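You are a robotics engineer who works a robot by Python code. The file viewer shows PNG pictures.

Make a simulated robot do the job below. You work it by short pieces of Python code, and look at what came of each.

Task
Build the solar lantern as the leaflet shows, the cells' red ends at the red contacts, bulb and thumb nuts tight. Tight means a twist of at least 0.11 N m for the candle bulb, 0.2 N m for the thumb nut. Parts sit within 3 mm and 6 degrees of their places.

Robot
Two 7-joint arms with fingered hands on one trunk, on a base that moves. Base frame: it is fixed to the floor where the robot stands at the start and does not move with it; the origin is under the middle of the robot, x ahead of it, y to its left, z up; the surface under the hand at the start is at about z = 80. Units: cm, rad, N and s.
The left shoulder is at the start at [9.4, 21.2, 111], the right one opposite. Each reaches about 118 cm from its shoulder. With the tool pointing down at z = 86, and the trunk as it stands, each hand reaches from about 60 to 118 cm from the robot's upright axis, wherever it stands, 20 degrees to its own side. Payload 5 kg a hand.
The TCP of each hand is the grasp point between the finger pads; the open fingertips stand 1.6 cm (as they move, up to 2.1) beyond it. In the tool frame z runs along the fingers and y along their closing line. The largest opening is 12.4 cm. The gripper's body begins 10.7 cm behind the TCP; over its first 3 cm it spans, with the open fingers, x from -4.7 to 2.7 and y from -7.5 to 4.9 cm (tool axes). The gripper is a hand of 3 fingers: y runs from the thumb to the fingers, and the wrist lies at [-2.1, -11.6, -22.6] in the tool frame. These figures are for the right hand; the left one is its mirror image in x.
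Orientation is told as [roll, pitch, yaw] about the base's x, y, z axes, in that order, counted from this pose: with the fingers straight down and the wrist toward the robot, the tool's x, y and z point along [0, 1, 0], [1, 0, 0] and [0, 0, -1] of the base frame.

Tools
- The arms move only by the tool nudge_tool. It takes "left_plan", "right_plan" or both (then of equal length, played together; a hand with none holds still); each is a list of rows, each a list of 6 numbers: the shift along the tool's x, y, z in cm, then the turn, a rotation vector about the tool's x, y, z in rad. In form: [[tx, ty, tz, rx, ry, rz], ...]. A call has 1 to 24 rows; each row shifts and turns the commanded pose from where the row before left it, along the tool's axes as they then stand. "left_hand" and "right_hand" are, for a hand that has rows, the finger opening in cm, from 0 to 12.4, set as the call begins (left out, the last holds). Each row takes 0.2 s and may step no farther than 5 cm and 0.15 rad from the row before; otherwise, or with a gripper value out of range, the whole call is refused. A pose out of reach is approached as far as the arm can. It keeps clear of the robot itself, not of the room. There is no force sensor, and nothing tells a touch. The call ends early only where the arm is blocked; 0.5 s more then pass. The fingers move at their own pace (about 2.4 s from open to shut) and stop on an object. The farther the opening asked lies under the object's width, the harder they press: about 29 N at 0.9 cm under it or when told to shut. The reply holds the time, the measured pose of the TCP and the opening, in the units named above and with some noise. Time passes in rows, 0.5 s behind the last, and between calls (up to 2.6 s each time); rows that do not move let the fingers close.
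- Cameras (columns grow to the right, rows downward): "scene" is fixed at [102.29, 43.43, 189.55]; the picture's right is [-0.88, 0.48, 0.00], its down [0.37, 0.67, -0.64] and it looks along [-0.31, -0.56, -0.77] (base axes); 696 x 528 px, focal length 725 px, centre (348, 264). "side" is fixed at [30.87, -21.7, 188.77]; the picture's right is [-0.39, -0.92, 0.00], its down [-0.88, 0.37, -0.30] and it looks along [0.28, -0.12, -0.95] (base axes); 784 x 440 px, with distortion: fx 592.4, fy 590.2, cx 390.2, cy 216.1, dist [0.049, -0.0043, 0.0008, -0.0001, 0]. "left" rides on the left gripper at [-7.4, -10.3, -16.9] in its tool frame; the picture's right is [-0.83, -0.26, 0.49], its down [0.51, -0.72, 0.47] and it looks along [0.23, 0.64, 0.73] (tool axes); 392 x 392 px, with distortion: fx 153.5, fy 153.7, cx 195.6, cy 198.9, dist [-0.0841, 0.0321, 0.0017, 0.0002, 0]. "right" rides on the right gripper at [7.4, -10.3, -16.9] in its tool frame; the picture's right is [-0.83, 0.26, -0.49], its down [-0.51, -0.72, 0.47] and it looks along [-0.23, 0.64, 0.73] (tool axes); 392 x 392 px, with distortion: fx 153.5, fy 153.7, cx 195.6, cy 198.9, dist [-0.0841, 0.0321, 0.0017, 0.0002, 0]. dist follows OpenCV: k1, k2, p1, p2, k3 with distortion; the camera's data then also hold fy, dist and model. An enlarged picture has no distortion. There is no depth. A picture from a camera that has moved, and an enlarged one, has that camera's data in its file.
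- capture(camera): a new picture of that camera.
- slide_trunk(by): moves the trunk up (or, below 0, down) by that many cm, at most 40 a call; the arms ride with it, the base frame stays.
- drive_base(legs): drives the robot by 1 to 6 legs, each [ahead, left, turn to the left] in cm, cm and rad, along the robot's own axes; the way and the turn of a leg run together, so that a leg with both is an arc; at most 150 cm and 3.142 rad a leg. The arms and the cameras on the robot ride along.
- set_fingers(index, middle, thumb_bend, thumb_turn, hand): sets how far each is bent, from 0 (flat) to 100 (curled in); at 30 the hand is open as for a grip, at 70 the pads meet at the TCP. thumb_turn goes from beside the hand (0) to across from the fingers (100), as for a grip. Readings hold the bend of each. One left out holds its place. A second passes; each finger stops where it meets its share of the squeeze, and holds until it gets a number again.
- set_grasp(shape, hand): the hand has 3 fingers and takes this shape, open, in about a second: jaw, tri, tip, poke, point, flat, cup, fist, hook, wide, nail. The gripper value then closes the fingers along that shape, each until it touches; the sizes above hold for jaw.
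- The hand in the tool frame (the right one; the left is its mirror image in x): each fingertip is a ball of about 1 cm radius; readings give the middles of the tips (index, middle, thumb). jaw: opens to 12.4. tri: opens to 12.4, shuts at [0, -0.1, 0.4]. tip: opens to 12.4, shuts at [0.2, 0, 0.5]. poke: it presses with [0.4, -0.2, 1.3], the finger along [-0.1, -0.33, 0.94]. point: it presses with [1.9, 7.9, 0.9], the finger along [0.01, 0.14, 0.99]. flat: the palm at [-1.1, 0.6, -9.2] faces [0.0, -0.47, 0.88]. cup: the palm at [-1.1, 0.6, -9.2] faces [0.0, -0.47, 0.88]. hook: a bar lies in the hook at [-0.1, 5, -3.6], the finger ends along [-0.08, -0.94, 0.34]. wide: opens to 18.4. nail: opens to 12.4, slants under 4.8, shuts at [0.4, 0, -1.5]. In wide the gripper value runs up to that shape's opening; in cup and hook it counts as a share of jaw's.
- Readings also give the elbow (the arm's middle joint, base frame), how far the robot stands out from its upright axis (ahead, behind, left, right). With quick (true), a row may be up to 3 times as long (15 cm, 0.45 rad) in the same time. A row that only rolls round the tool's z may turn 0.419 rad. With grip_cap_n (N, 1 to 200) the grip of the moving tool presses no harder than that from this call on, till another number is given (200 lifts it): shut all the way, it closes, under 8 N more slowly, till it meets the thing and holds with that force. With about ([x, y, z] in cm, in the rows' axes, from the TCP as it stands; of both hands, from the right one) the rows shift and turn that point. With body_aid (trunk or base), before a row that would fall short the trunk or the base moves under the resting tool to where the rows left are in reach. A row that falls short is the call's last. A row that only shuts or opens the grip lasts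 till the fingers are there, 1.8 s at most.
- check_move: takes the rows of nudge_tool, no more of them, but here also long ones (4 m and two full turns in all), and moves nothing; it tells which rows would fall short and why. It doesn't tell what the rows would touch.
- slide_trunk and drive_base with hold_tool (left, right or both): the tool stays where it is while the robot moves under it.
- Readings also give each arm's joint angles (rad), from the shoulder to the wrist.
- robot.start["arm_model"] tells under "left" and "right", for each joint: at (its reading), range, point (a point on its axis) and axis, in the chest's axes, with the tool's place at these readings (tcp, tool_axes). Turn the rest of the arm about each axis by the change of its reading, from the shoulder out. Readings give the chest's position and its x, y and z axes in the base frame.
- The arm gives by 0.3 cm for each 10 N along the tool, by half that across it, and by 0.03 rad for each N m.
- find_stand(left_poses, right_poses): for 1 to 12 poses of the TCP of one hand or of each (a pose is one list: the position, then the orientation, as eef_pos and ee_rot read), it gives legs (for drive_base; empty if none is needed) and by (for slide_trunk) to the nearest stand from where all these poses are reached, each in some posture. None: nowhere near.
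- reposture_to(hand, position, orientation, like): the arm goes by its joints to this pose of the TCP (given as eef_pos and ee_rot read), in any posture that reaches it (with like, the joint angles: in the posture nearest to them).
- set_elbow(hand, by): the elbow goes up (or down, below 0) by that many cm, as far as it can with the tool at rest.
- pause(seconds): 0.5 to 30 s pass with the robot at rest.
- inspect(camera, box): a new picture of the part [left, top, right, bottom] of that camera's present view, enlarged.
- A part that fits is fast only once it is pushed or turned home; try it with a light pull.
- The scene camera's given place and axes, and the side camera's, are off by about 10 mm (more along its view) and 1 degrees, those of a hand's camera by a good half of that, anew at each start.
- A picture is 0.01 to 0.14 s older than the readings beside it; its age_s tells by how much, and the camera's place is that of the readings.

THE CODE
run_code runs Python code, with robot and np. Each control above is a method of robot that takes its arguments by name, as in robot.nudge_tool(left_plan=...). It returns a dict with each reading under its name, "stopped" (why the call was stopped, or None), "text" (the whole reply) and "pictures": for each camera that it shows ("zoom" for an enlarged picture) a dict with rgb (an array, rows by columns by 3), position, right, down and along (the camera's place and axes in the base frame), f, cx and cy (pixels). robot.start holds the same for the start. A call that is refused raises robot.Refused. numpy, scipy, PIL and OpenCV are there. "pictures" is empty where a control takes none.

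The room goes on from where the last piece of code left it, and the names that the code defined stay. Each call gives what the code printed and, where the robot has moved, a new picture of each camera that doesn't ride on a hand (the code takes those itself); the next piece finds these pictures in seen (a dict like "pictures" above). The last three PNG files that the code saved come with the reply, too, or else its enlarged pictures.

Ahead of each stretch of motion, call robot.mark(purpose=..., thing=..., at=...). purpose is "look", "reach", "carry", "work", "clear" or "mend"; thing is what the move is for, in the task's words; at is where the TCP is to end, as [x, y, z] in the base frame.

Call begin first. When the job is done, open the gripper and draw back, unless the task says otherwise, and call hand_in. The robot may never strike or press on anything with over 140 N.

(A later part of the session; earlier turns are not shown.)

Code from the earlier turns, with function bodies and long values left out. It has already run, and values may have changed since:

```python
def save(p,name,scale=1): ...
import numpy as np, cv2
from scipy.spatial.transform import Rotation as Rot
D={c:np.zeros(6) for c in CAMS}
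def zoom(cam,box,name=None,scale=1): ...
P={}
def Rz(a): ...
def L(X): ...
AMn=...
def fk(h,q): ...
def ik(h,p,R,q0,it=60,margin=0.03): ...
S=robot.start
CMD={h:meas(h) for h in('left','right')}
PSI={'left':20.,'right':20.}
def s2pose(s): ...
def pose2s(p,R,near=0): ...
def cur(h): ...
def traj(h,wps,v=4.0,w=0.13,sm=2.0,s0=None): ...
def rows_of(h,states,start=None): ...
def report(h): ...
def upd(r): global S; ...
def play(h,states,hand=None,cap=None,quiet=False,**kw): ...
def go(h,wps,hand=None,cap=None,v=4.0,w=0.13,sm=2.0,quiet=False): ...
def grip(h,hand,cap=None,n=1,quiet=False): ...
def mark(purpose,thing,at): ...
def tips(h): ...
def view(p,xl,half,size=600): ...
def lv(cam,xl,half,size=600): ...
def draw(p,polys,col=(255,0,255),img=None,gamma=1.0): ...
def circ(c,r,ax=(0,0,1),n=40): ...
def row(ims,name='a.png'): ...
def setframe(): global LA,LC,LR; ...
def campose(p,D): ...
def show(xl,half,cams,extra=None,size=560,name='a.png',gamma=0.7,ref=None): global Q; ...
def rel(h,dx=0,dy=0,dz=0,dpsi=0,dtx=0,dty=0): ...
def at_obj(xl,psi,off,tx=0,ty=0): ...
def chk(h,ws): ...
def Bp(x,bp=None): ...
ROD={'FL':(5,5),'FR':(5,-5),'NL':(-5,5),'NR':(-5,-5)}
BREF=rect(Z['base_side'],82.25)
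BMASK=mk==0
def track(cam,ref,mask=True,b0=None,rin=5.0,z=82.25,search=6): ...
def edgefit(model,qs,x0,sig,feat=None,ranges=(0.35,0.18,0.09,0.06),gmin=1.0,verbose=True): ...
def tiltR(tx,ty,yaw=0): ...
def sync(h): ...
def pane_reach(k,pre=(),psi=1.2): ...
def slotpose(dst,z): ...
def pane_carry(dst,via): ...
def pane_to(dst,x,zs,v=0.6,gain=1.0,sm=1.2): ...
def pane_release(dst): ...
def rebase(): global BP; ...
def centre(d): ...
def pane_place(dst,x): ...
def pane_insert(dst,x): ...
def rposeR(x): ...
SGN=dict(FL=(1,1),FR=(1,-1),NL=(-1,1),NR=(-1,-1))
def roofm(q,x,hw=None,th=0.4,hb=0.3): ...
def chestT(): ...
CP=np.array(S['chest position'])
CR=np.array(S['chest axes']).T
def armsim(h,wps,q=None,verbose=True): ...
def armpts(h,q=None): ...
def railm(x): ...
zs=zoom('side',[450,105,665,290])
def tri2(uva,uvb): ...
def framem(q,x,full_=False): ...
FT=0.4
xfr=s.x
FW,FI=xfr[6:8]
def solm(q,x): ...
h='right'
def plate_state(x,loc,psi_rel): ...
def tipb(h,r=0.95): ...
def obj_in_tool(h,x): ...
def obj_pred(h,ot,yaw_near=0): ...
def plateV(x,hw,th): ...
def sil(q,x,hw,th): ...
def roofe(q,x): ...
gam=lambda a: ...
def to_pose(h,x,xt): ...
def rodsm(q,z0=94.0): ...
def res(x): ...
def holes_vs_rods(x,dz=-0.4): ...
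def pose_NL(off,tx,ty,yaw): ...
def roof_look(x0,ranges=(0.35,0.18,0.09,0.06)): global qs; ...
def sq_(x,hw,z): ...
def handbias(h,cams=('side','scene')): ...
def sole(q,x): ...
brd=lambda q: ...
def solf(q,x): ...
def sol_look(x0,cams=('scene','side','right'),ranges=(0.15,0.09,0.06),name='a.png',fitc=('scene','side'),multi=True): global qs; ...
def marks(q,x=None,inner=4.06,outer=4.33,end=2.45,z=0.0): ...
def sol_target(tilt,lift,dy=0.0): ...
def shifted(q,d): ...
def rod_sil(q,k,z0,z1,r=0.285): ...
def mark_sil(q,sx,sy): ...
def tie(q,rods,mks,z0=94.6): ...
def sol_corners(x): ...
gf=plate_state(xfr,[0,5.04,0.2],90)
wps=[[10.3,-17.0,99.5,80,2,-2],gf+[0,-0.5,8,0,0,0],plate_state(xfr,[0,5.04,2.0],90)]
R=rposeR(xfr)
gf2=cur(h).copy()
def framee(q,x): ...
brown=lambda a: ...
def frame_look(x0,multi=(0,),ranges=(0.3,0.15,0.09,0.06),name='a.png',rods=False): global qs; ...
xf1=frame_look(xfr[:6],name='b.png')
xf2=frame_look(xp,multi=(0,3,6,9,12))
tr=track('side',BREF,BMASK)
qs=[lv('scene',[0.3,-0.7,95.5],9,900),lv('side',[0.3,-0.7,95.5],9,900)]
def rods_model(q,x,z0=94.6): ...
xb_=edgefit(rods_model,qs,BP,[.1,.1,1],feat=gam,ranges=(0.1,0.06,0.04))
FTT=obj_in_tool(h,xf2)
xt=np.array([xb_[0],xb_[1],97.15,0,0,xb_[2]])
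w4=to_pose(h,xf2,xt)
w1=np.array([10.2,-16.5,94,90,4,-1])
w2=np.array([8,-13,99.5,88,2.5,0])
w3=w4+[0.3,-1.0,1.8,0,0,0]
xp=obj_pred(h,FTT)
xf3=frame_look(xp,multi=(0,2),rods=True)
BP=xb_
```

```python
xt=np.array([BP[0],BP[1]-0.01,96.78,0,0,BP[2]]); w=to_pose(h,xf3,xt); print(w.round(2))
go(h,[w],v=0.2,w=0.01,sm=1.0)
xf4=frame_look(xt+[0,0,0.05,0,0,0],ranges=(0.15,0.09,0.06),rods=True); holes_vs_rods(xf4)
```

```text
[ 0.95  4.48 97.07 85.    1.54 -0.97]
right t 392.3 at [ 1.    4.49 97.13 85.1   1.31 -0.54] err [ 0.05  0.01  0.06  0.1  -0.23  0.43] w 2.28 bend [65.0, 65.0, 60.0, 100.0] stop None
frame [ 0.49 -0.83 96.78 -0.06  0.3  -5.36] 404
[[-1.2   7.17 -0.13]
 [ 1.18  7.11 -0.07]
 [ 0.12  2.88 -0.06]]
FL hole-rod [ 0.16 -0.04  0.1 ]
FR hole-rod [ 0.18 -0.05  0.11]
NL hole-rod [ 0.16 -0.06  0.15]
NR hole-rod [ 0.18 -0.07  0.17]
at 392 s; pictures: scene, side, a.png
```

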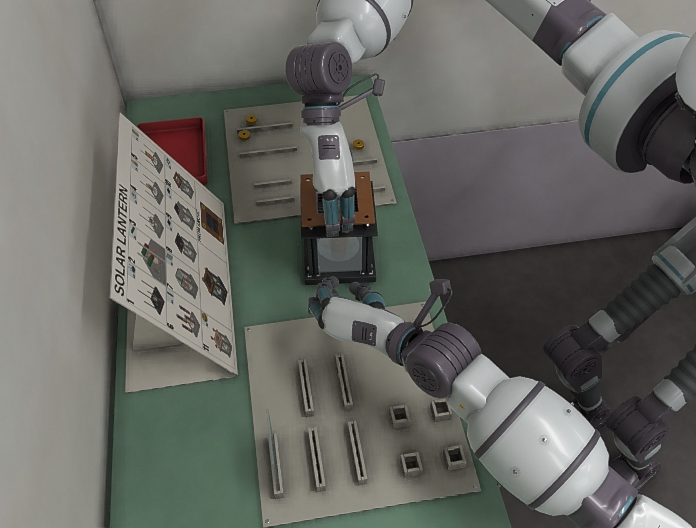

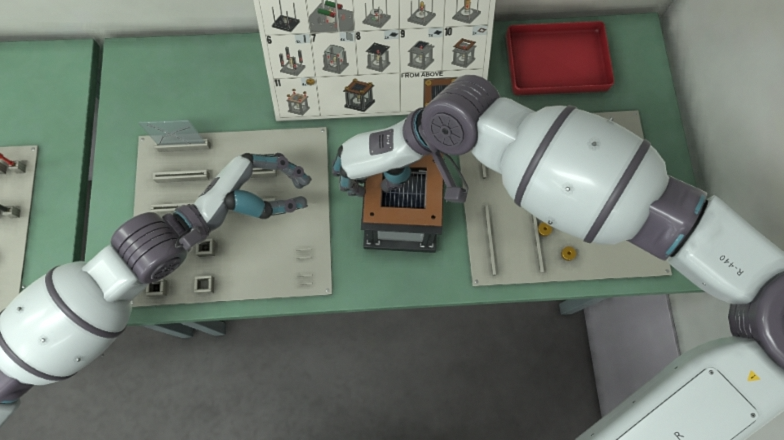

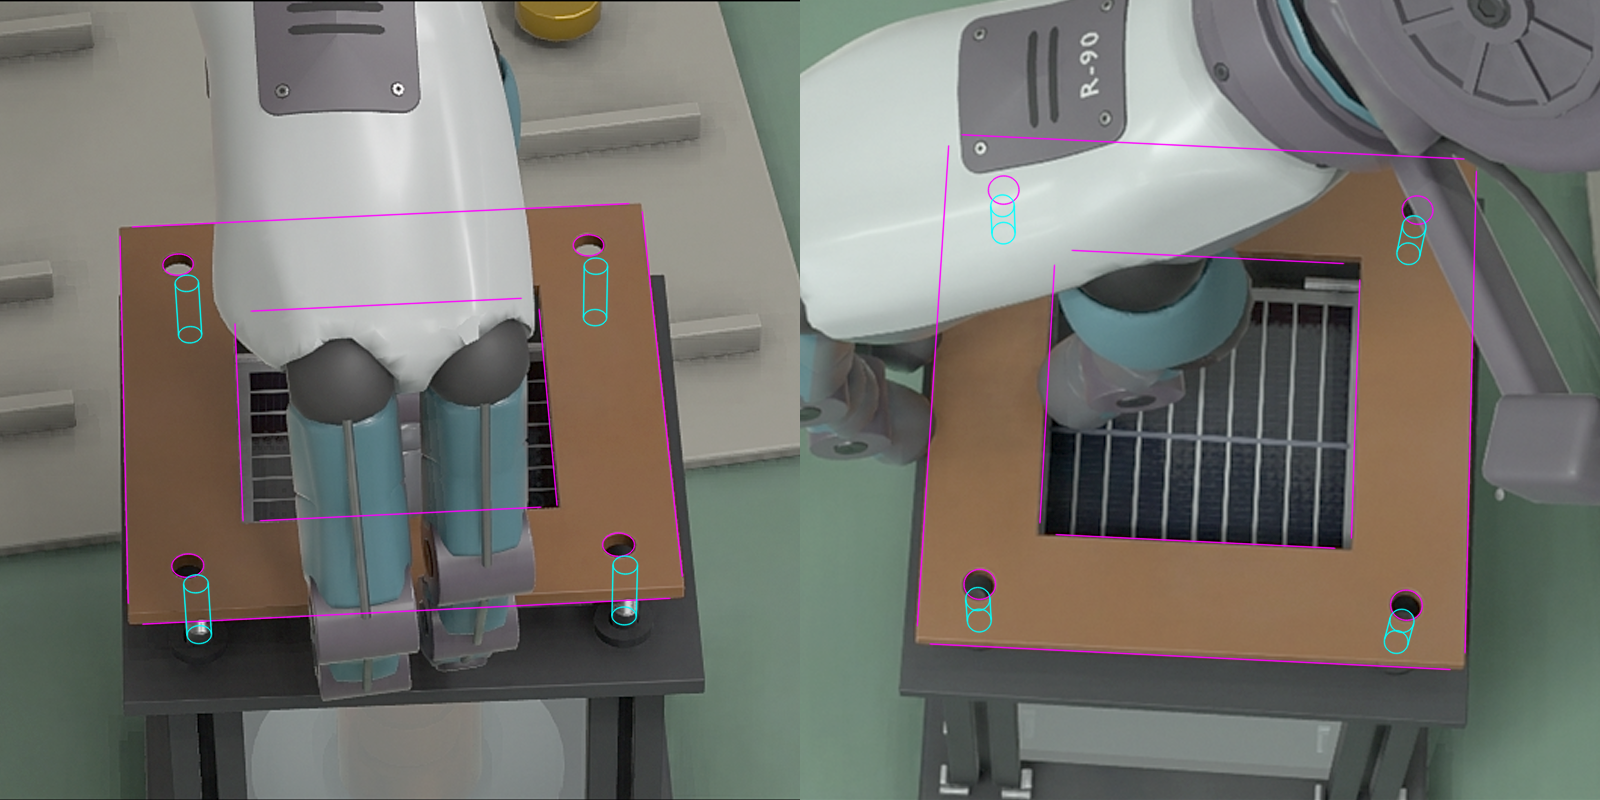

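```python
a1=rel(h,dx=-0.19,dy=0.05); st=[a1,a1]+[a1+[0,0,-d,0,0,0] for d in(0.12,0.25,0.4,0.6,0.85,1.1)]
play(h,st)
xf5=frame_look(np.array([BP[0],BP[1],95.7,0,0.3,BP[2]]),multi=(0,-3,-6),ranges=(0.3,0.15,0.09,0.06),rods=True); holes_vs_rods(xf5)
```

```text
right t 394.2 at [ 0.85  4.54 95.96 85.08  1.27 -0.57] err [ 0.09  0.01 -0.01  0.08 -0.27  0.4 ] w 2.28 bend [65.0, 65.0, 60.0, 100.0] stop None
frame [ 0.3  -0.8  95.67 -0.09  0.22 -5.34] 379
[[-1.16  7.19 -0.19]
 [ 1.22  7.13 -0.12]
 [ 0.16  2.9  -0.11]]
FL hole-rod [-0.03 -0.01 -1.  ]
FR hole-rod [-0.01 -0.01 -0.99]
NL hole-rod [-0.03 -0.04 -0.97]
NR hole-rod [-0.01 -0.04 -0.95]
at 394 s; pictures: scene, side, a.png
```

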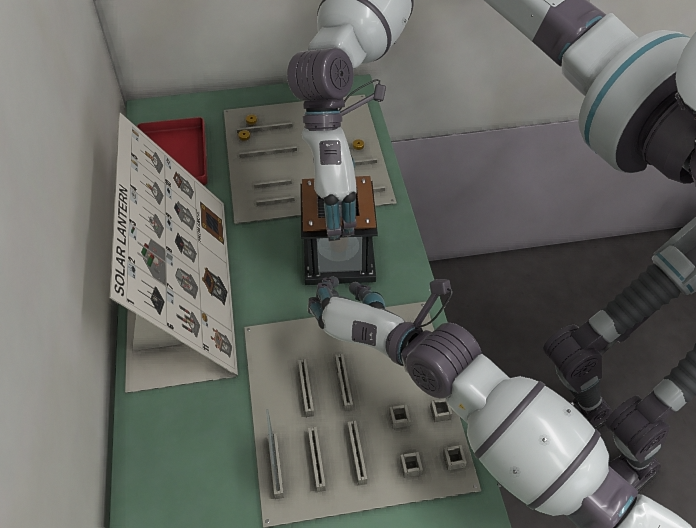

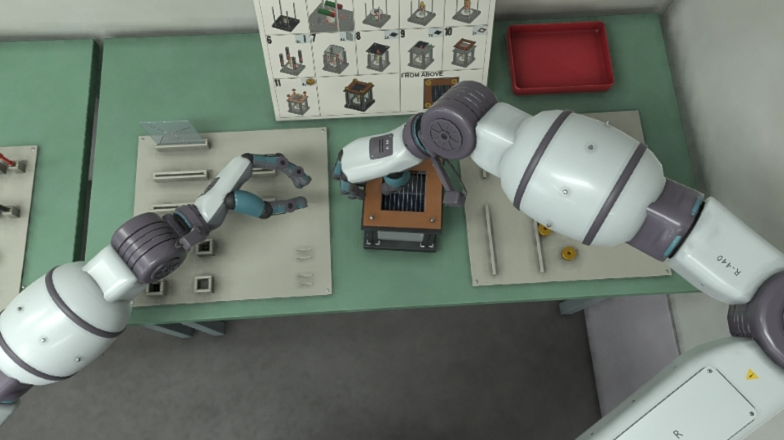

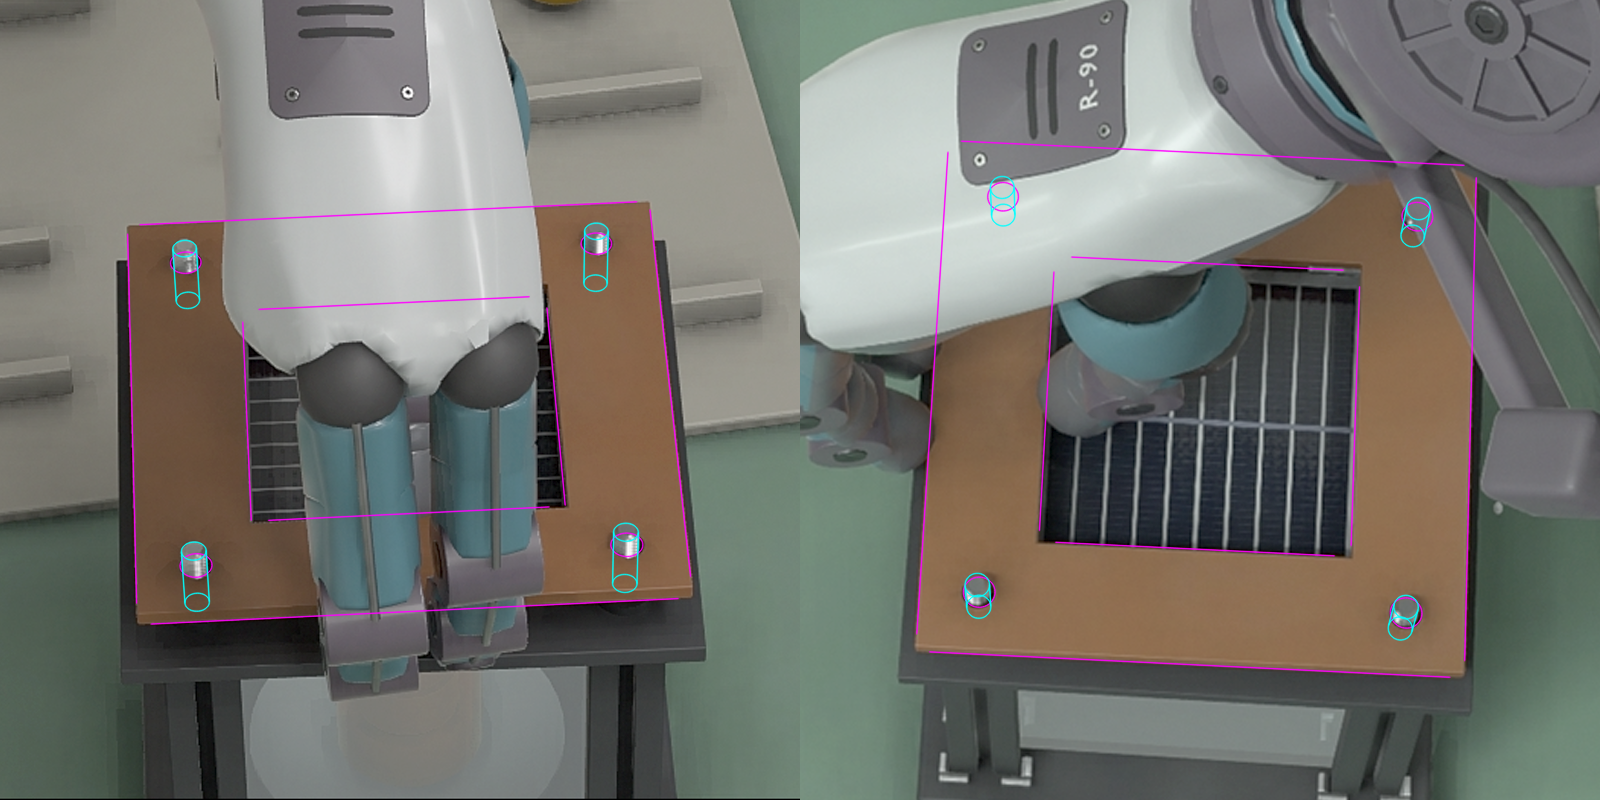

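```python
mark('clear','frame',rel(h,dz=3.5))
grip(h,4.4,cap=10)
xf6=frame_look(np.array([BP[0],BP[1],94.72,0,0,BP[2]]),ranges=(0.3,0.15,0.09,0.06),rods=True); holes_vs_rods(xf6)
NUT={k:L(P[k]) for k in('N1','N2','N3','N4')}
ims=[]
for k in NUT:
    ims.append(lv('scene',NUT[k]-[0,0,0.6],2.2,470))
row([draw(q,[circ(NUT[k],1.3),circ(NUT[k]-[0,0,1.42],1.3),circ(NUT[k],0.33)],gamma=0.7) for k,q in zip(NUT,ims)],'b.png')
row([draw(view(zs,NUT[k]-[0,0,0.6],2.2,470),[circ(NUT[k],1.3),circ(NUT[k]-[0,0,1.42],1.3),circ(NUT[k],0.33)],gamma=0.7) for k in NUT],'c.png')
```

```text
right t 395.7 at [ 0.83  4.54 96.   85.08  1.25 -0.57] err [ 0.08  0.01  0.03  0.07 -0.29  0.39] w 4.39 bend [56.0, 56.0, 56.0, 100.0] stop None
frame [ 0.29 -0.76 94.76  0.06  0.04 -5.3 ] 348
[[-1.19  8.56  0.75]
 [ 1.28  8.56  0.8 ]
 [ 0.04  2.09  0.87]]
FL hole-rod [-0.05  0.03 -1.89]
FR hole-rod [-0.02  0.03 -1.9 ]
NL hole-rod [-0.05 -0.   -1.89]
NR hole-rod [-0.02 -0.01 -1.9 ]
at 396 s; pictures: scene, side, a.png, b.png, c.png
```

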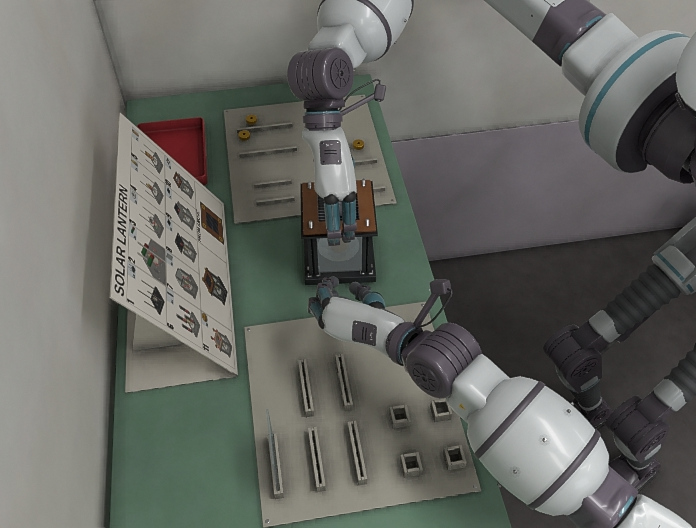

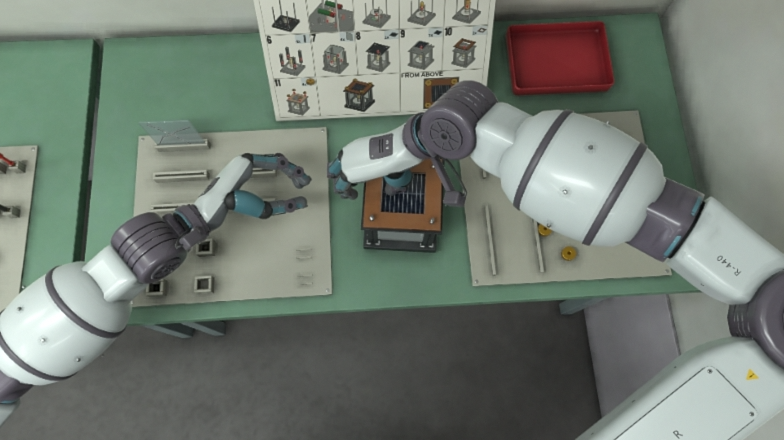

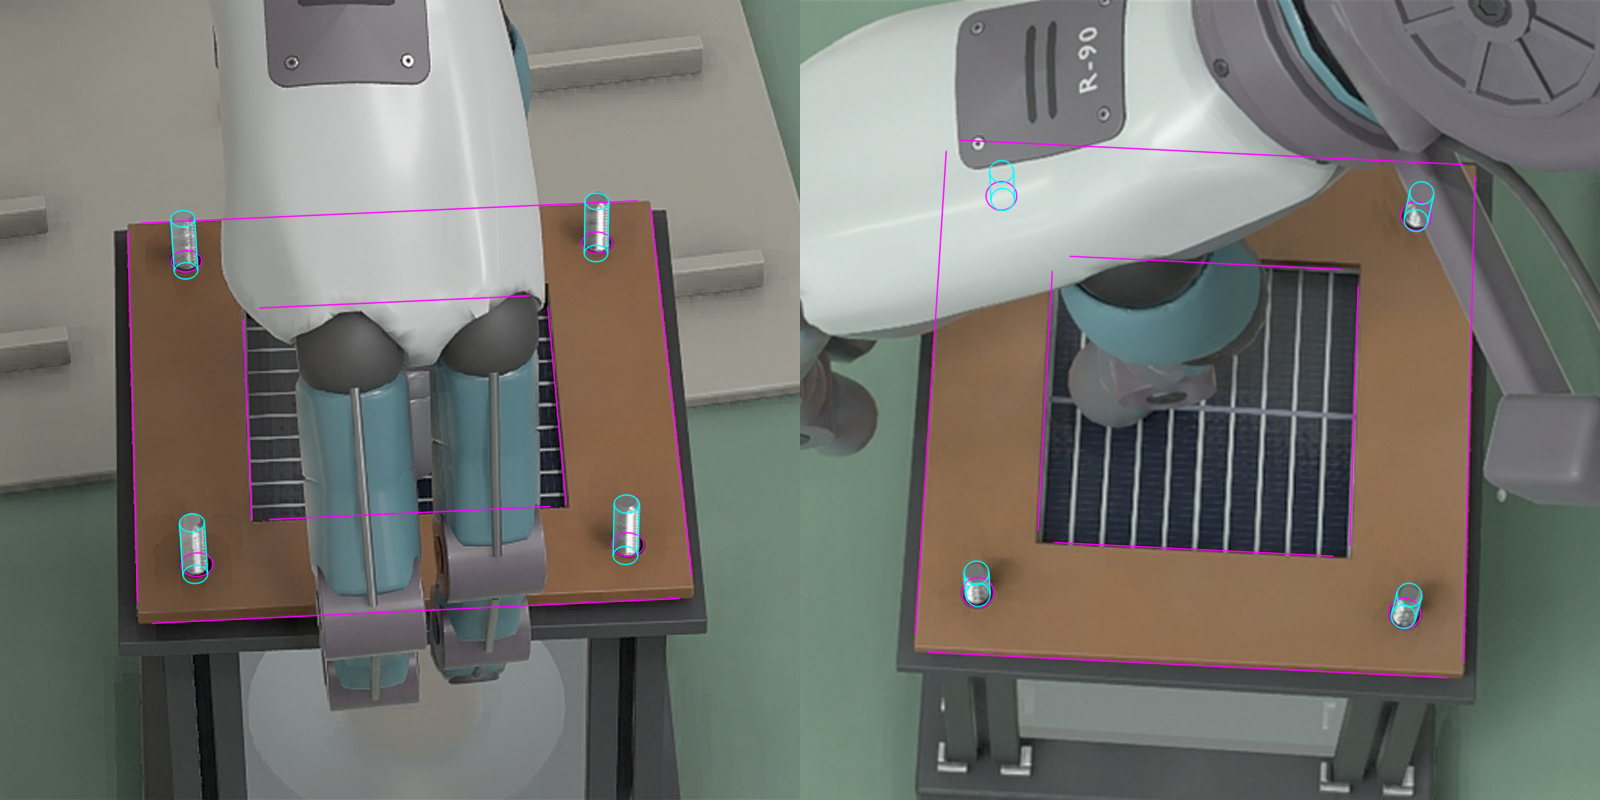

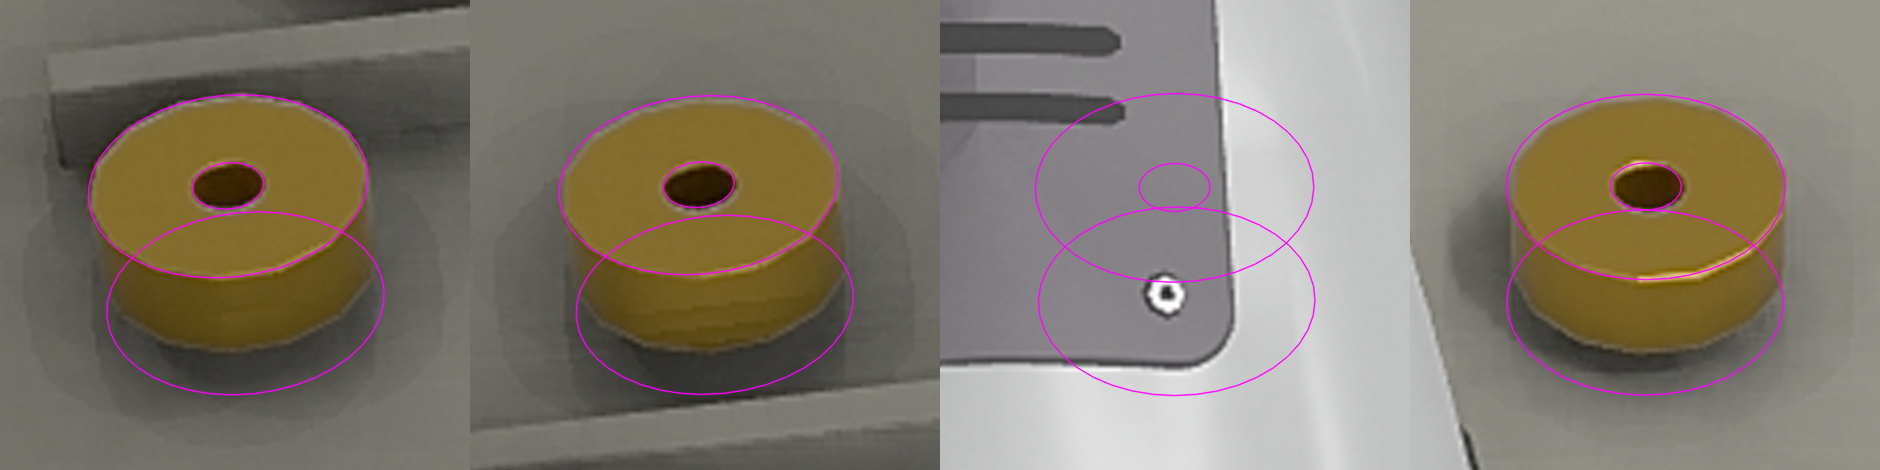

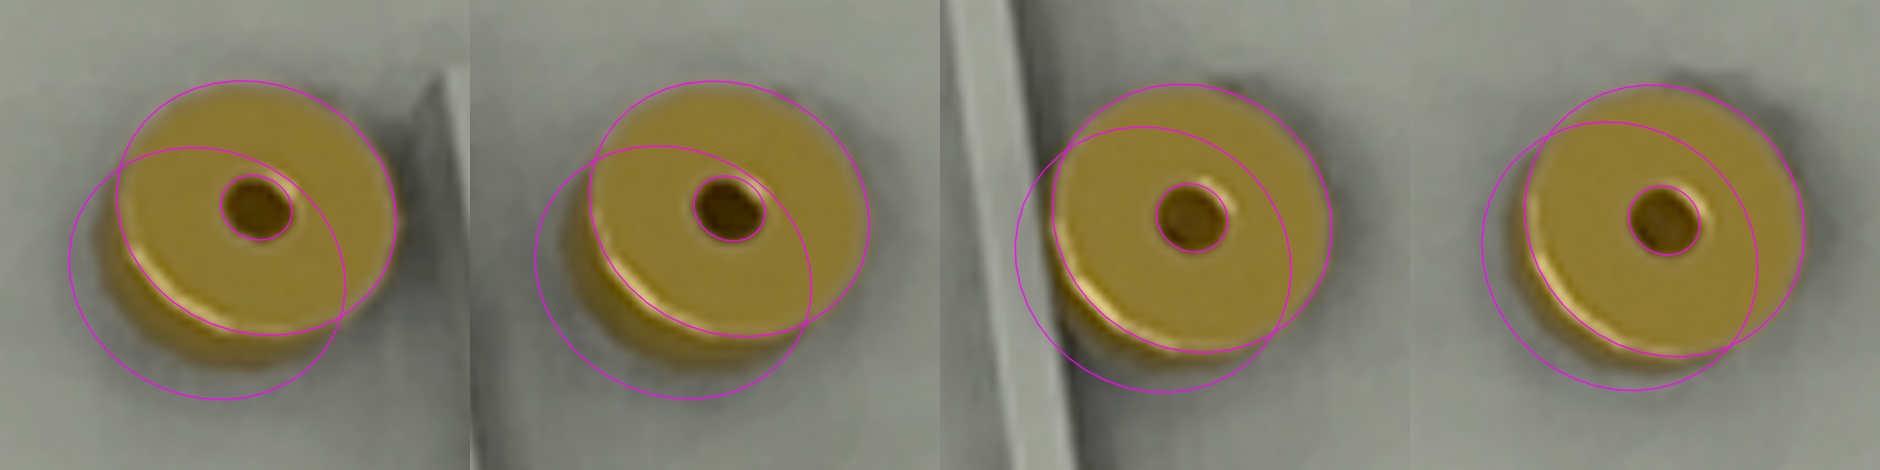

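```python
save(zoom('side',[270,72,385,118]),'a.png',2)
RP={k:Bp([*r_,96.25])[:2] for k,r_ in ROD.items()}
def selfdist(h,q):
    Pl,Al=armpts(h,q); x,R,_,_=fk(h,q); camp=L(CP+CR@(x+R@np.array([7.4 if h=='right' else -7.4,-10.3,-16.9]))); w_=Pl[5]; f_=Al[4]*np.sign(Al[4]@(Pl[3]-w_))
    return min(np.linalg.norm(camp-(w_+f_*d))-r for d,r in((0,6),(6,4),(14,7),(20,7.3)))
for k in('NR','FL','NL','FR'):
    q=armsim('right',[[*RP[k],96.4,85,0,0]],verbose=False); out=[]
    for rng_ in(range(90,241,15),range(75,-121,-15)):
        qq=q.copy()
        for psi in rng_:
            for sub in(10,5,0):
                p,R=s2pose(np.array([*RP[k],96.4,psi-sub*np.sign(rng_.step),0,0])); qq,ok=ik('right',CR.T@(p-CP),CR.T@R,qq)
            m=np.minimum(qq-AMn['right']['rng'][:,0],AMn['right']['rng'][:,1]-qq); Pl,_=armpts('right',qq)
            out.append((psi,int(ok),int(m.argmin())+1,round(m.min(),2),round(selfdist('right',qq),1),Pl[3].round(0)[1:].tolist()))
    print(k); [print('  ',o) for o in sorted(out)[::2]]
lt=np.array([*Bp([0,6.9,0])[:2],83.3,BP[2],-55*np.cos(np.radians(BP[2])),-55*np.sin(np.radians(BP[2]))]); print(lt); chk('left',[lt+[0,2,2,0,0,0],lt]); armsim('left',[lt])
```

```text
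NR
   (-120, 0, 2, np.float64(0.03), np.float64(5.2), [-21.0, 146.0])
   (-90, 1, 6, np.float64(0.13), np.float64(5.2), [-33.0, 132.0])
   (-60, 1, 4, np.float64(0.15), np.float64(5.2), [-38.0, 129.0])
   (-30, 1, 4, np.float64(0.06), np.float64(5.2), [-44.0, 122.0])
   (0, 1, 4, np.float64(0.05), np.float64(5.2), [-47.0, 110.0])
   (30, 1, 4, np.float64(0.14), np.float64(5.2), [-48.0, 103.0])
   (60, 1, 4, np.float64(0.28), np.float64(5.2), [-47.0, 103.0])
   (90, 1, 4, np.float64(0.43), np.float64(5.0), [-47.0, 110.0])
   (120, 1, 5, np.float64(0.48), np.float64(2.2), [-44.0, 120.0])
   (150, 1, 5, np.float64(0.38), np.float64(2.2), [-40.0, 126.0])
   (180, 1, 6, np.float64(0.28), np.float64(4.4), [-36.0, 128.0])
   (210, 1, 6, np.float64(0.15), np.float64(5.2), [-33.0, 130.0])
   (240, 0, 7, np.float64(0.03), np.float64(5.2), [-33.0, 128.0])
FL
   (-120, 0, 2, np.float64(0.03), np.float64(5.2), [-17.0, 138.0])
   (-90, 1, 2, np.float64(0.03), np.float64(5.2), [-18.0, 140.0])
   (-60, 1, 2, np.float64(0.03), np.float64(5.2), [-19.0, 143.0])
   (-30, 1, 2, np.float64(0.03), np.float64(5.2), [-21.0, 146.0])
   (0, 1, 2, np.float64(0.04), np.float64(5.2), [-24.0, 147.0])
   (30, 1, 2, np.float64(0.18), np.float64(5.2), [-29.0, 144.0])
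   (60, 1, 4, np.float64(0.51), np.float64(5.2), [-39.0, 130.0])
   (90, 1, 5, np.float64(0.49), np.float64(5.2), [-38.0, 126.0])
   (120, 1, 5, np.float64(0.32), np.float64(3.3), [-34.0, 126.0])
   (150, 1, 5, np.float64(0.31), np.float64(2.5), [-29.0, 127.0])
   (180, 1, 6, np.float64(0.22), np.float64(4.6), [-25.0, 127.0])
   (210, 1, 6, np.float64(0.09), np.float64(5.2), [-22.0, 128.0])
   (240, 0, 7, np.float64(0.03), np.float64(5.2), [-23.0, 127.0])
NL
   (-120, 0, 2, np.float64(0.03), np.float64(5.2), [-19.0, 143.0])
   (-90, 1, 2, np.float64(0.03), np.float64(5.2), [-19.0, 143.0])
   (-60, 1, 2, np.float64(0.09), np.float64(5.2), [-22.0, 143.0])
   (-30, 1, 4, np.float64(0.12), np.float64(5.2), [-29.0, 141.0])
   (0, 1, 4, np.float64(0.08), np.float64(5.2), [-37.0, 135.0])
   (30, 1, 4, np.float64(0.13), np.float64(5.2), [-42.0, 129.0])
   (60, 1, 4, np.float64(0.25), np.float64(5.2), [-44.0, 124.0])
   (90, 1, 4, np.float64(0.41), np.float64(5.2), [-42.0, 124.0])
   (120, 1, 5, np.float64(0.39), np.float64(4.2), [-38.0, 126.0])
   (150, 1, 5, np.float64(0.33), np.float64(2.6), [-34.0, 127.0])
   (180, 1, 6, np.float64(0.35), np.float64(3.8), [-29.0, 129.0])
   (210, 1, 6, np.float64(0.19), np.float64(5.2), [-26.0, 130.0])
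   (240, 1, 6, np.float64(0.1), np.float64(5.2), [-25.0, 130.0])
FR
   (-120, 1, 7, np.float64(0.04), np.float64(5.2), [-22.0, 140.0])
   (-90, 1, 6, np.float64(0.25), np.float64(5.2), [-29.0, 134.0])
   (-60, 1, 6, np.float64(0.38), np.float64(5.2), [-34.0, 133.0])
   (-30, 1, 4, np.float64(0.3), np.float64(5.2), [-40.0, 128.0])
   (0, 1, 4, np.float64(0.29), np.float64(5.2), [-45.0, 119.0])
   (30, 1, 4, np.float64(0.38), np.float64(5.2), [-47.0, 113.0])
   (60, 1, 4, np.float64(0.53), np.float64(5.2), [-46.0, 115.0])
   (90, 1, 5, np.float64(0.57), np.float64(5.2), [-44.0, 120.0])
   (120, 1, 5, np.float64(0.36), np.float64(2.2), [-39.0, 124.0])
   (150, 1, 5, np.float64(0.35), np.float64(2.7), [-35.0, 126.0])
   (180, 1, 6, np.float64(0.18), np.float64(5.2), [-31.0, 127.0])
   (210, 1, 6, np.float64(0.07), np.float64(5.2), [-29.0, 128.0])
   (240, 0, 7, np.float64(0.03), np.float64(5.2), [-30.0, 127.0])
[  0.984   6.096  83.3    -5.478 -54.749   5.25 ]
every row is in reach
[  1.    6.1  83.3  -5.5 -54.7   5.3] True q [ 1.67  0.34 -1.33  1.81  0.97 -0.64  1.33] elbow [-34.  63.  89.] wrist [-9. 27. 94.]
at 396 s; pictures: scene, side, a.png
```

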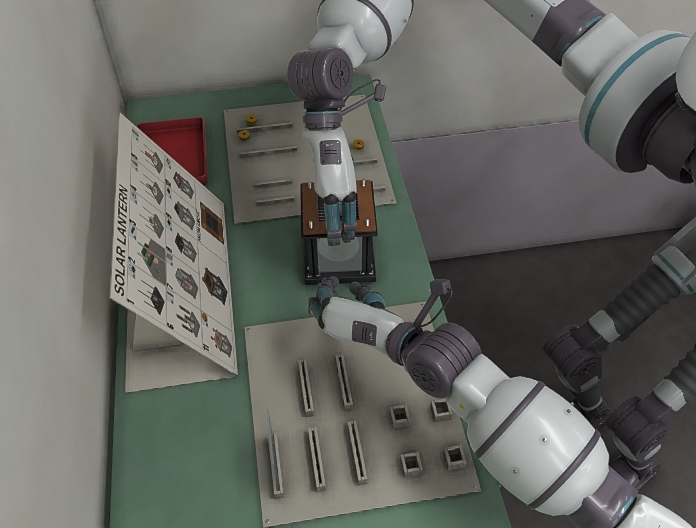

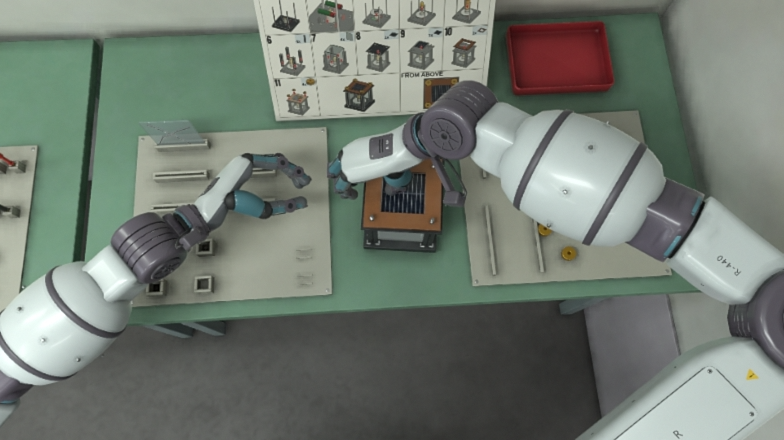

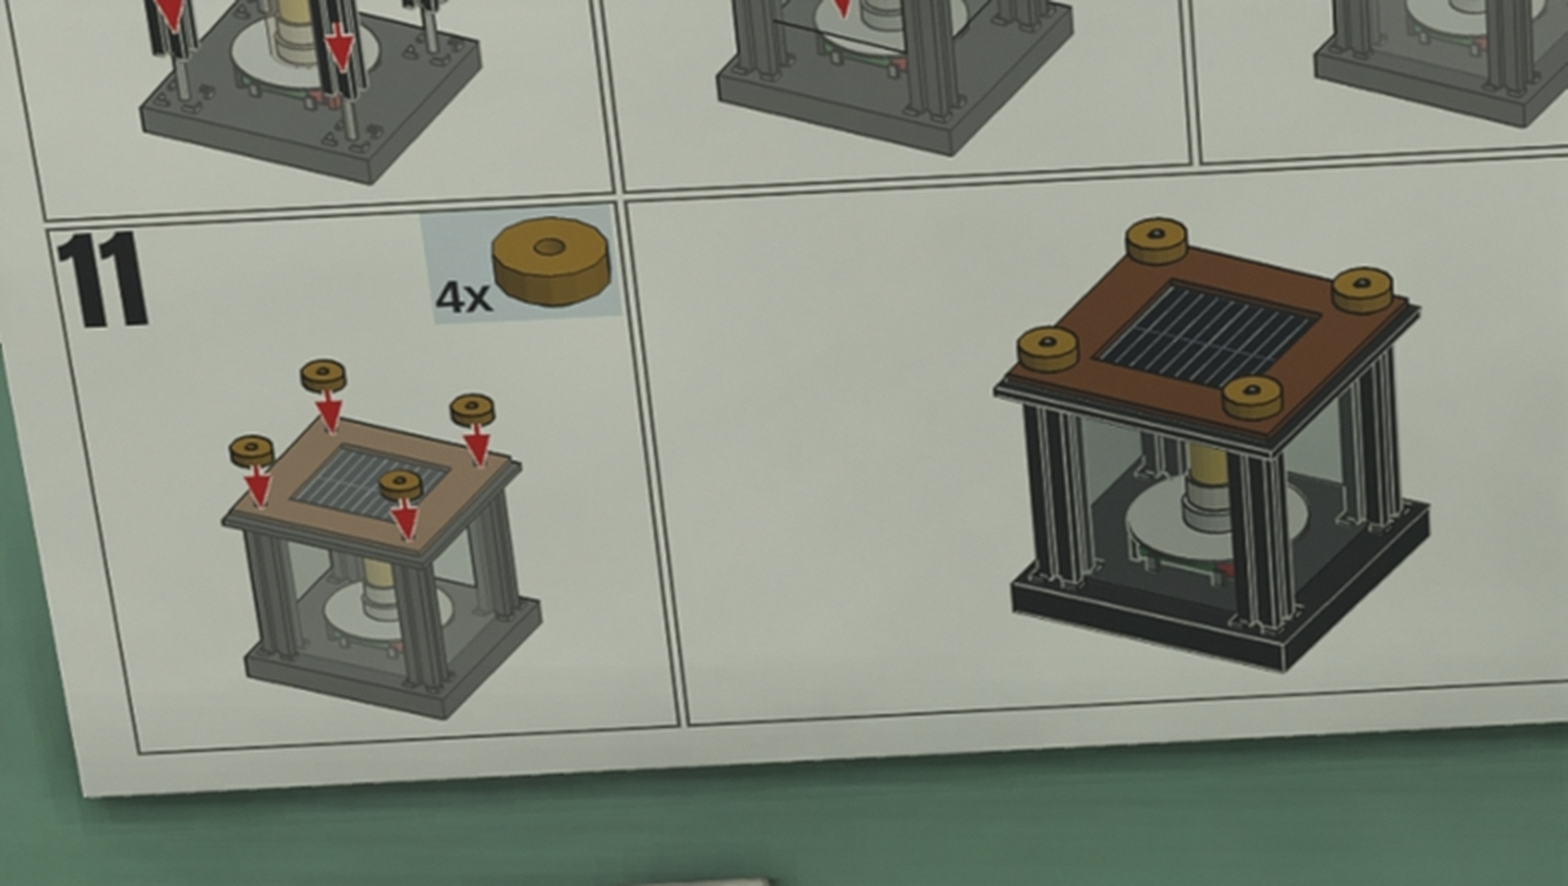

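```python
def play2(sl,sr,hl=None,hr=None,cap=None):
    n=max(len(sl),len(sr)); sl=list(sl)+[sl[-1]]*(n-len(sl)); sr=list(sr)+[sr[-1]]*(n-len(sr))
    for i in range(0,n,24):
        a={'left_plan':rows_of('left',sl[i:i+24]),'right_plan':rows_of('right',sr[i:i+24])}
        if i==0:
            if hl is not None: a['left_hand']=float(hl)
            if hr is not None: a['right_hand']=float(hr)
            if cap is not None: a['grip_cap_n']=cap
        r=upd(robot.nudge_tool(**a))
        for hh,ss in(('left',sl),('right',sr)): CMD[hh]=s2pose(ss[i:i+24][-1]); PSI[hh]=ss[i:i+24][-1][3]
        if r['stopped']:
            print('STOPPED',r['text']); sync('left'); sync('right'); raise RuntimeError('stopped')
    report('left'); report('right')
NUT={k:np.array([*v[:2],82.0]) for k,v in NUT.items()}
NH=1.43; NR_=1.3
def nutm(q,x):
    x=np.array(x,float); ax=tiltR(x[3],x[4])[:,2] if len(x)>3 else np.array([0,0,1.]); c=x[:3]
    return [circ(c,NR_,ax),circ(c-0.9*ax,NR_,ax),circ(c,0.33,ax)]
NOFF=np.array([0,-0.15,0.0])
gn=at_obj([*NUT['N4'][:2],82.25],90,NOFF); print(gn.round(2))
mark('reach','thumb nut',gn)
upd(robot.set_grasp(shape='tip',hand='left'))
wr=[[0.6,4.3,99.8,85,1,0],[-5,-16,99.8,88,0,0],gn+[0.5,2,9,0,0,0],gn+[0,0,2.2,0,0,0]]
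chk('right',wr)
pre=lt+[0.15,1.6,1.3,0,0,0]
sr=traj('right',wr,v=[2.5,4,4,2.5],sm=2); sl=traj('left',[pre+[0.4,4,3,0,0,0],pre],v=[1.2,0.8],w=0.03,sm=2)
play2(sl,sr,hl=2.6,hr=4.4,cap=8)
print(S['left_fingertips'],S['right_fingertips'])
def inB(X): return (np.array(X)-[BP[0],BP[1],0])@Rz(np.radians(BP[2]))
print(inB(tips('left')).round(2)); print((tips('right')-NUT['N4']).round(2))
def ledge(q): return [Bp(np.array([[-6.75,6.75,82],[6.75,6.75,82]])),Bp(np.array([[-4.1,5.15,82],[4.1,5.15,82]])),Bp(np.array([[-6.75,6.75,80.2],[6.75,6.75,80.2]]))]
show(Bp([0,7,83]),7,['scene','left'],extra=ledge,ref=tipb('left'),size=800,name='b.png')
show(NUT['N4']+[0,0,0.5],5,['scene','side','right'],extra=lambda q:nutm(q,NUT['N4']),ref=tipb('right'),size=620)
```

```text
[ -8.49 -31.37  82.25  90.     0.     0.  ]
every row is in reach
left t 400.2 at [  1.03   7.66  84.68  -5.77 -54.98   5.64] err [-0.11 -0.04  0.08 -0.3  -0.23  0.39] w 2.45 bend [60.0, 93.0, 62.0, 100.0] stop None
right t 400.2 at [ -8.52 -31.34  84.55  89.87   0.02   0.04] err [-0.02  0.02  0.1  -0.13  0.02  0.04] w 4.49 bend [56.0, 55.0, 55.0, 100.0] stop None
[[-0.21, 2.4, 0.59], [1.3, -0.4, -5.59], [-0.01, -2.41, 0.42]] [[1.23, 3.23, 0.55], [-1.24, 3.21, 0.52], [0.04, -3.25, 0.3]]
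[[ 2.29  7.84 84.51]
 [-0.47 13.8  86.79]
 [-2.52  8.12 84.45]]
[[-1.25  3.41  2.  ]
 [ 1.22  3.38  2.03]
 [-0.07 -3.08  2.25]]
at 400 s; pictures: scene, side, b.png, a.png
```

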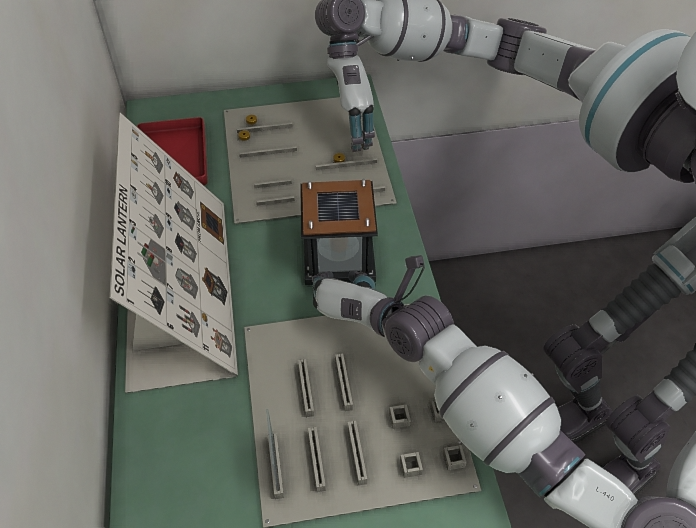

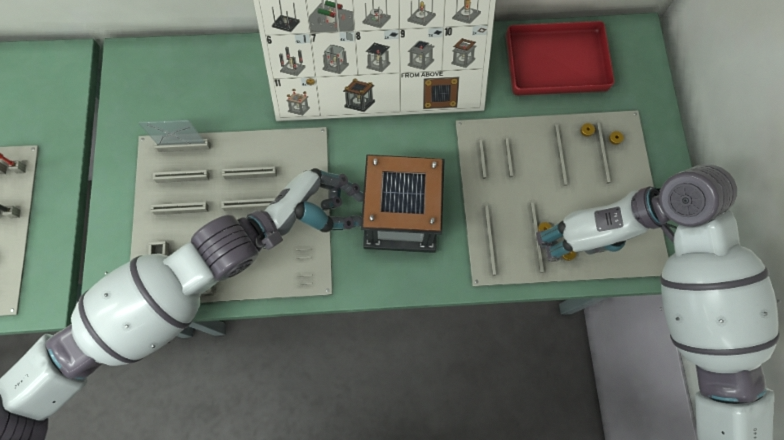

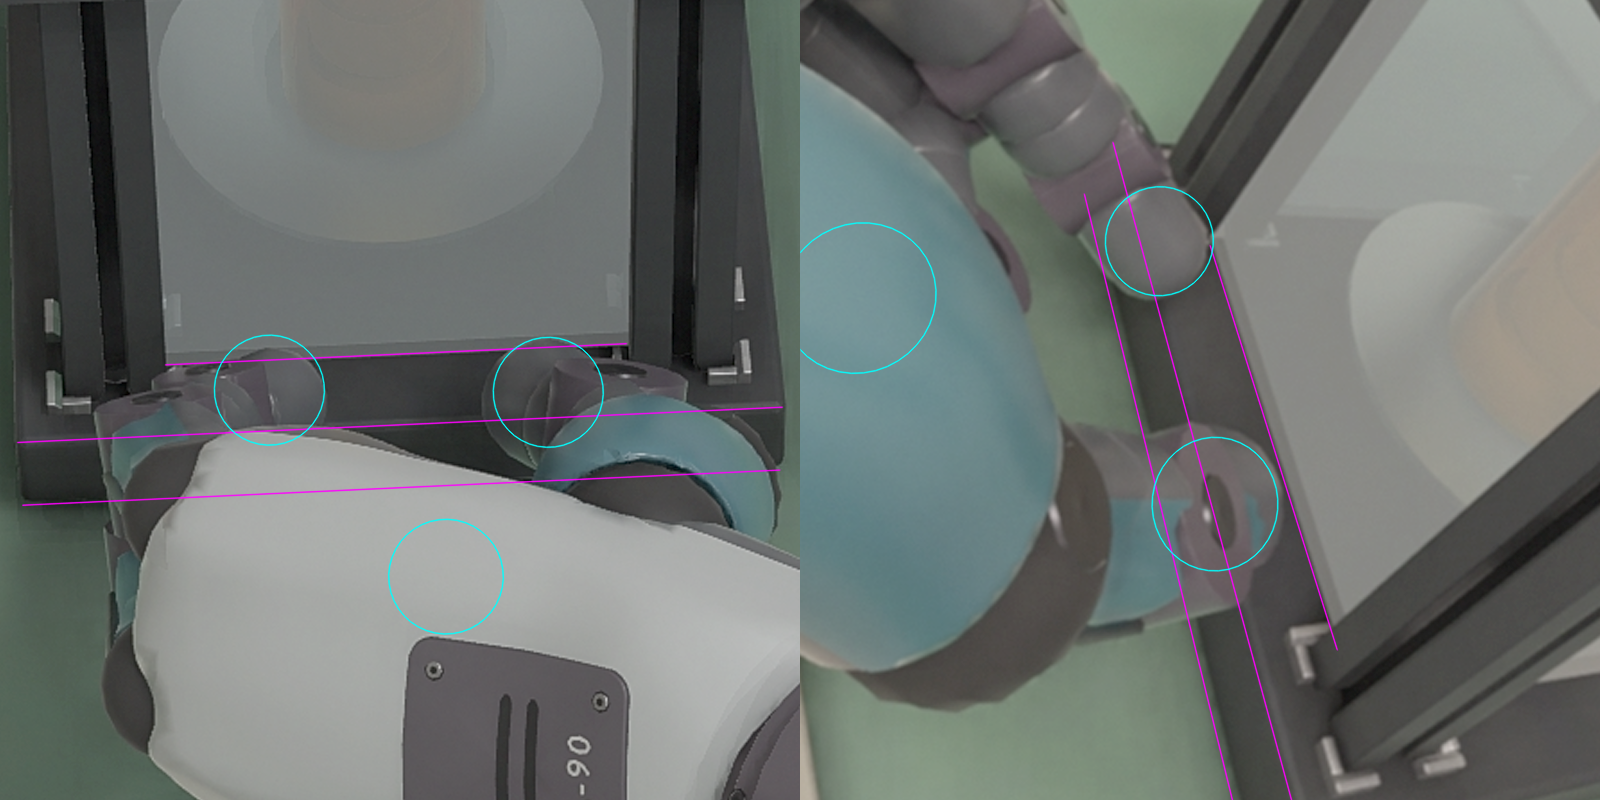

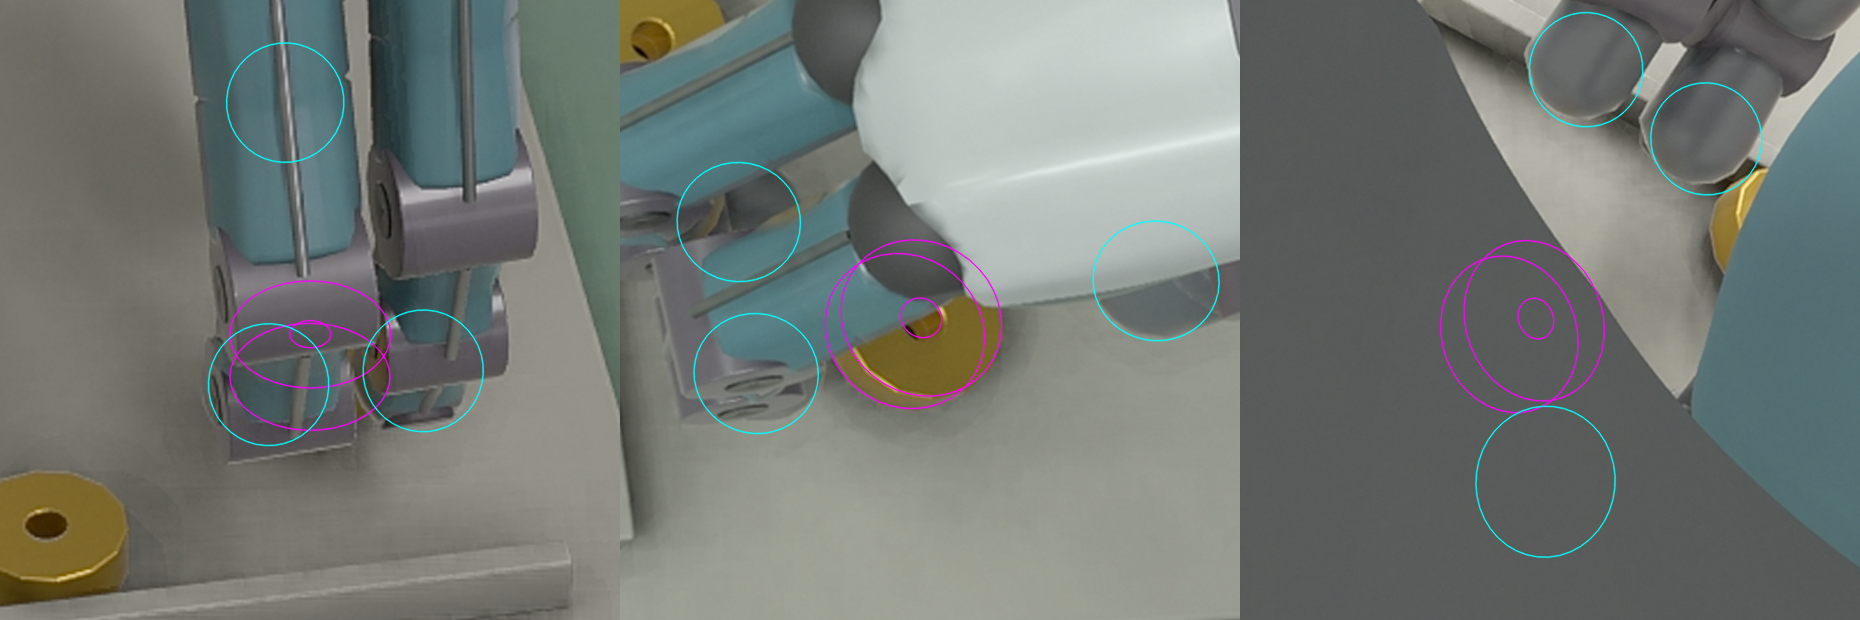

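```python
def rot_state(s,axis,deg):
    p,R=s2pose(s); R2=LR@Rot.from_rotvec(np.radians(deg)*np.array(axis,float)).as_matrix()@LR.T@R; return pose2s(p,R2,s[3])
ey=Rz(np.radians(BP[2]))[:,1]; ex=Rz(np.radians(BP[2]))[:,0]
l1=rot_state(rot_state(cur('left'),[0,0,1],1.8),ey,2.0); l1[:3]+=-1.5*ey+0.1*ex+[0,0,-1.0]; l2=l1+[0,0,-0.85,0,0,0]; print(l1.round(2),l2.round(2))
gn2=gn+[-0.1,0,-0.17,0.1,0,0]
sl=traj('left',[l1,l2],v=[0.6,0.25],w=0.02,sm=1.0); sr=traj('right',[gn2],v=0.6,sm=2)
play2(sl,sr)
print(inB(tips('left')).round(2)); print((tips('right')-NUT['N4']).round(2))
show(Bp([0,7,83]),7,['scene','left'],extra=ledge,ref=tipb('left'),size=800,name='b.png')
h='right'; grip(h,0,cap=7); grip(h,None,n=1); print(S['right_fingertips'])
show(NUT['N4']+[0,0,0],4,['scene','side'],extra=lambda q:nutm(q,NUT['N4']),ref=tipb('right'),size=700)
```

```text
[  1.09   6.19  83.6   -2.64 -54.75   4.87] [  1.09   6.19  82.75  -2.64 -54.75   4.87]
left t 402.3 at [  1.02   6.32  83.32  -3.45 -55.13   4.85] err [-0.07  0.12  0.57 -0.81 -0.38 -0.01] w 2.83 bend [61.0, 93.0, 62.0, 100.0] stop None
right t 402.3 at [ -8.71 -31.31  82.27  90.29  -0.04  -0.  ] err [-0.12  0.06  0.19  0.19 -0.04 -0.  ] w 4.49 bend [56.0, 55.0, 55.0, 100.0] stop None
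[[ 2.31  6.63 83.06]
 [-0.46 12.45 85.44]
 [-2.35  6.64 83.35]]
[[-1.47  3.43 -0.28]
 [ 1.    3.42 -0.25]
 [-0.24 -3.05 -0.02]]
right t 404.5 at [ -8.69 -31.28  82.28  90.29  -0.04  -0.06] err [-0.09  0.09  0.2   0.19 -0.04 -0.06] w 1.9 bend [66.0, 65.0, 62.0, 100.0] stop None
right t 405.2 at [ -8.6  -31.27  82.21  90.27  -0.04  -0.06] err [-0.01  0.1   0.13  0.17 -0.04 -0.06] w 1.69 bend [67.0, 66.0, 63.0, 100.0] stop None
[[1.18, 1.48, 0.54], [-1.19, 1.76, 0.46], [0.03, -2.18, 0.34]]
at 405 s; pictures: scene, side, b.png, a.png
```

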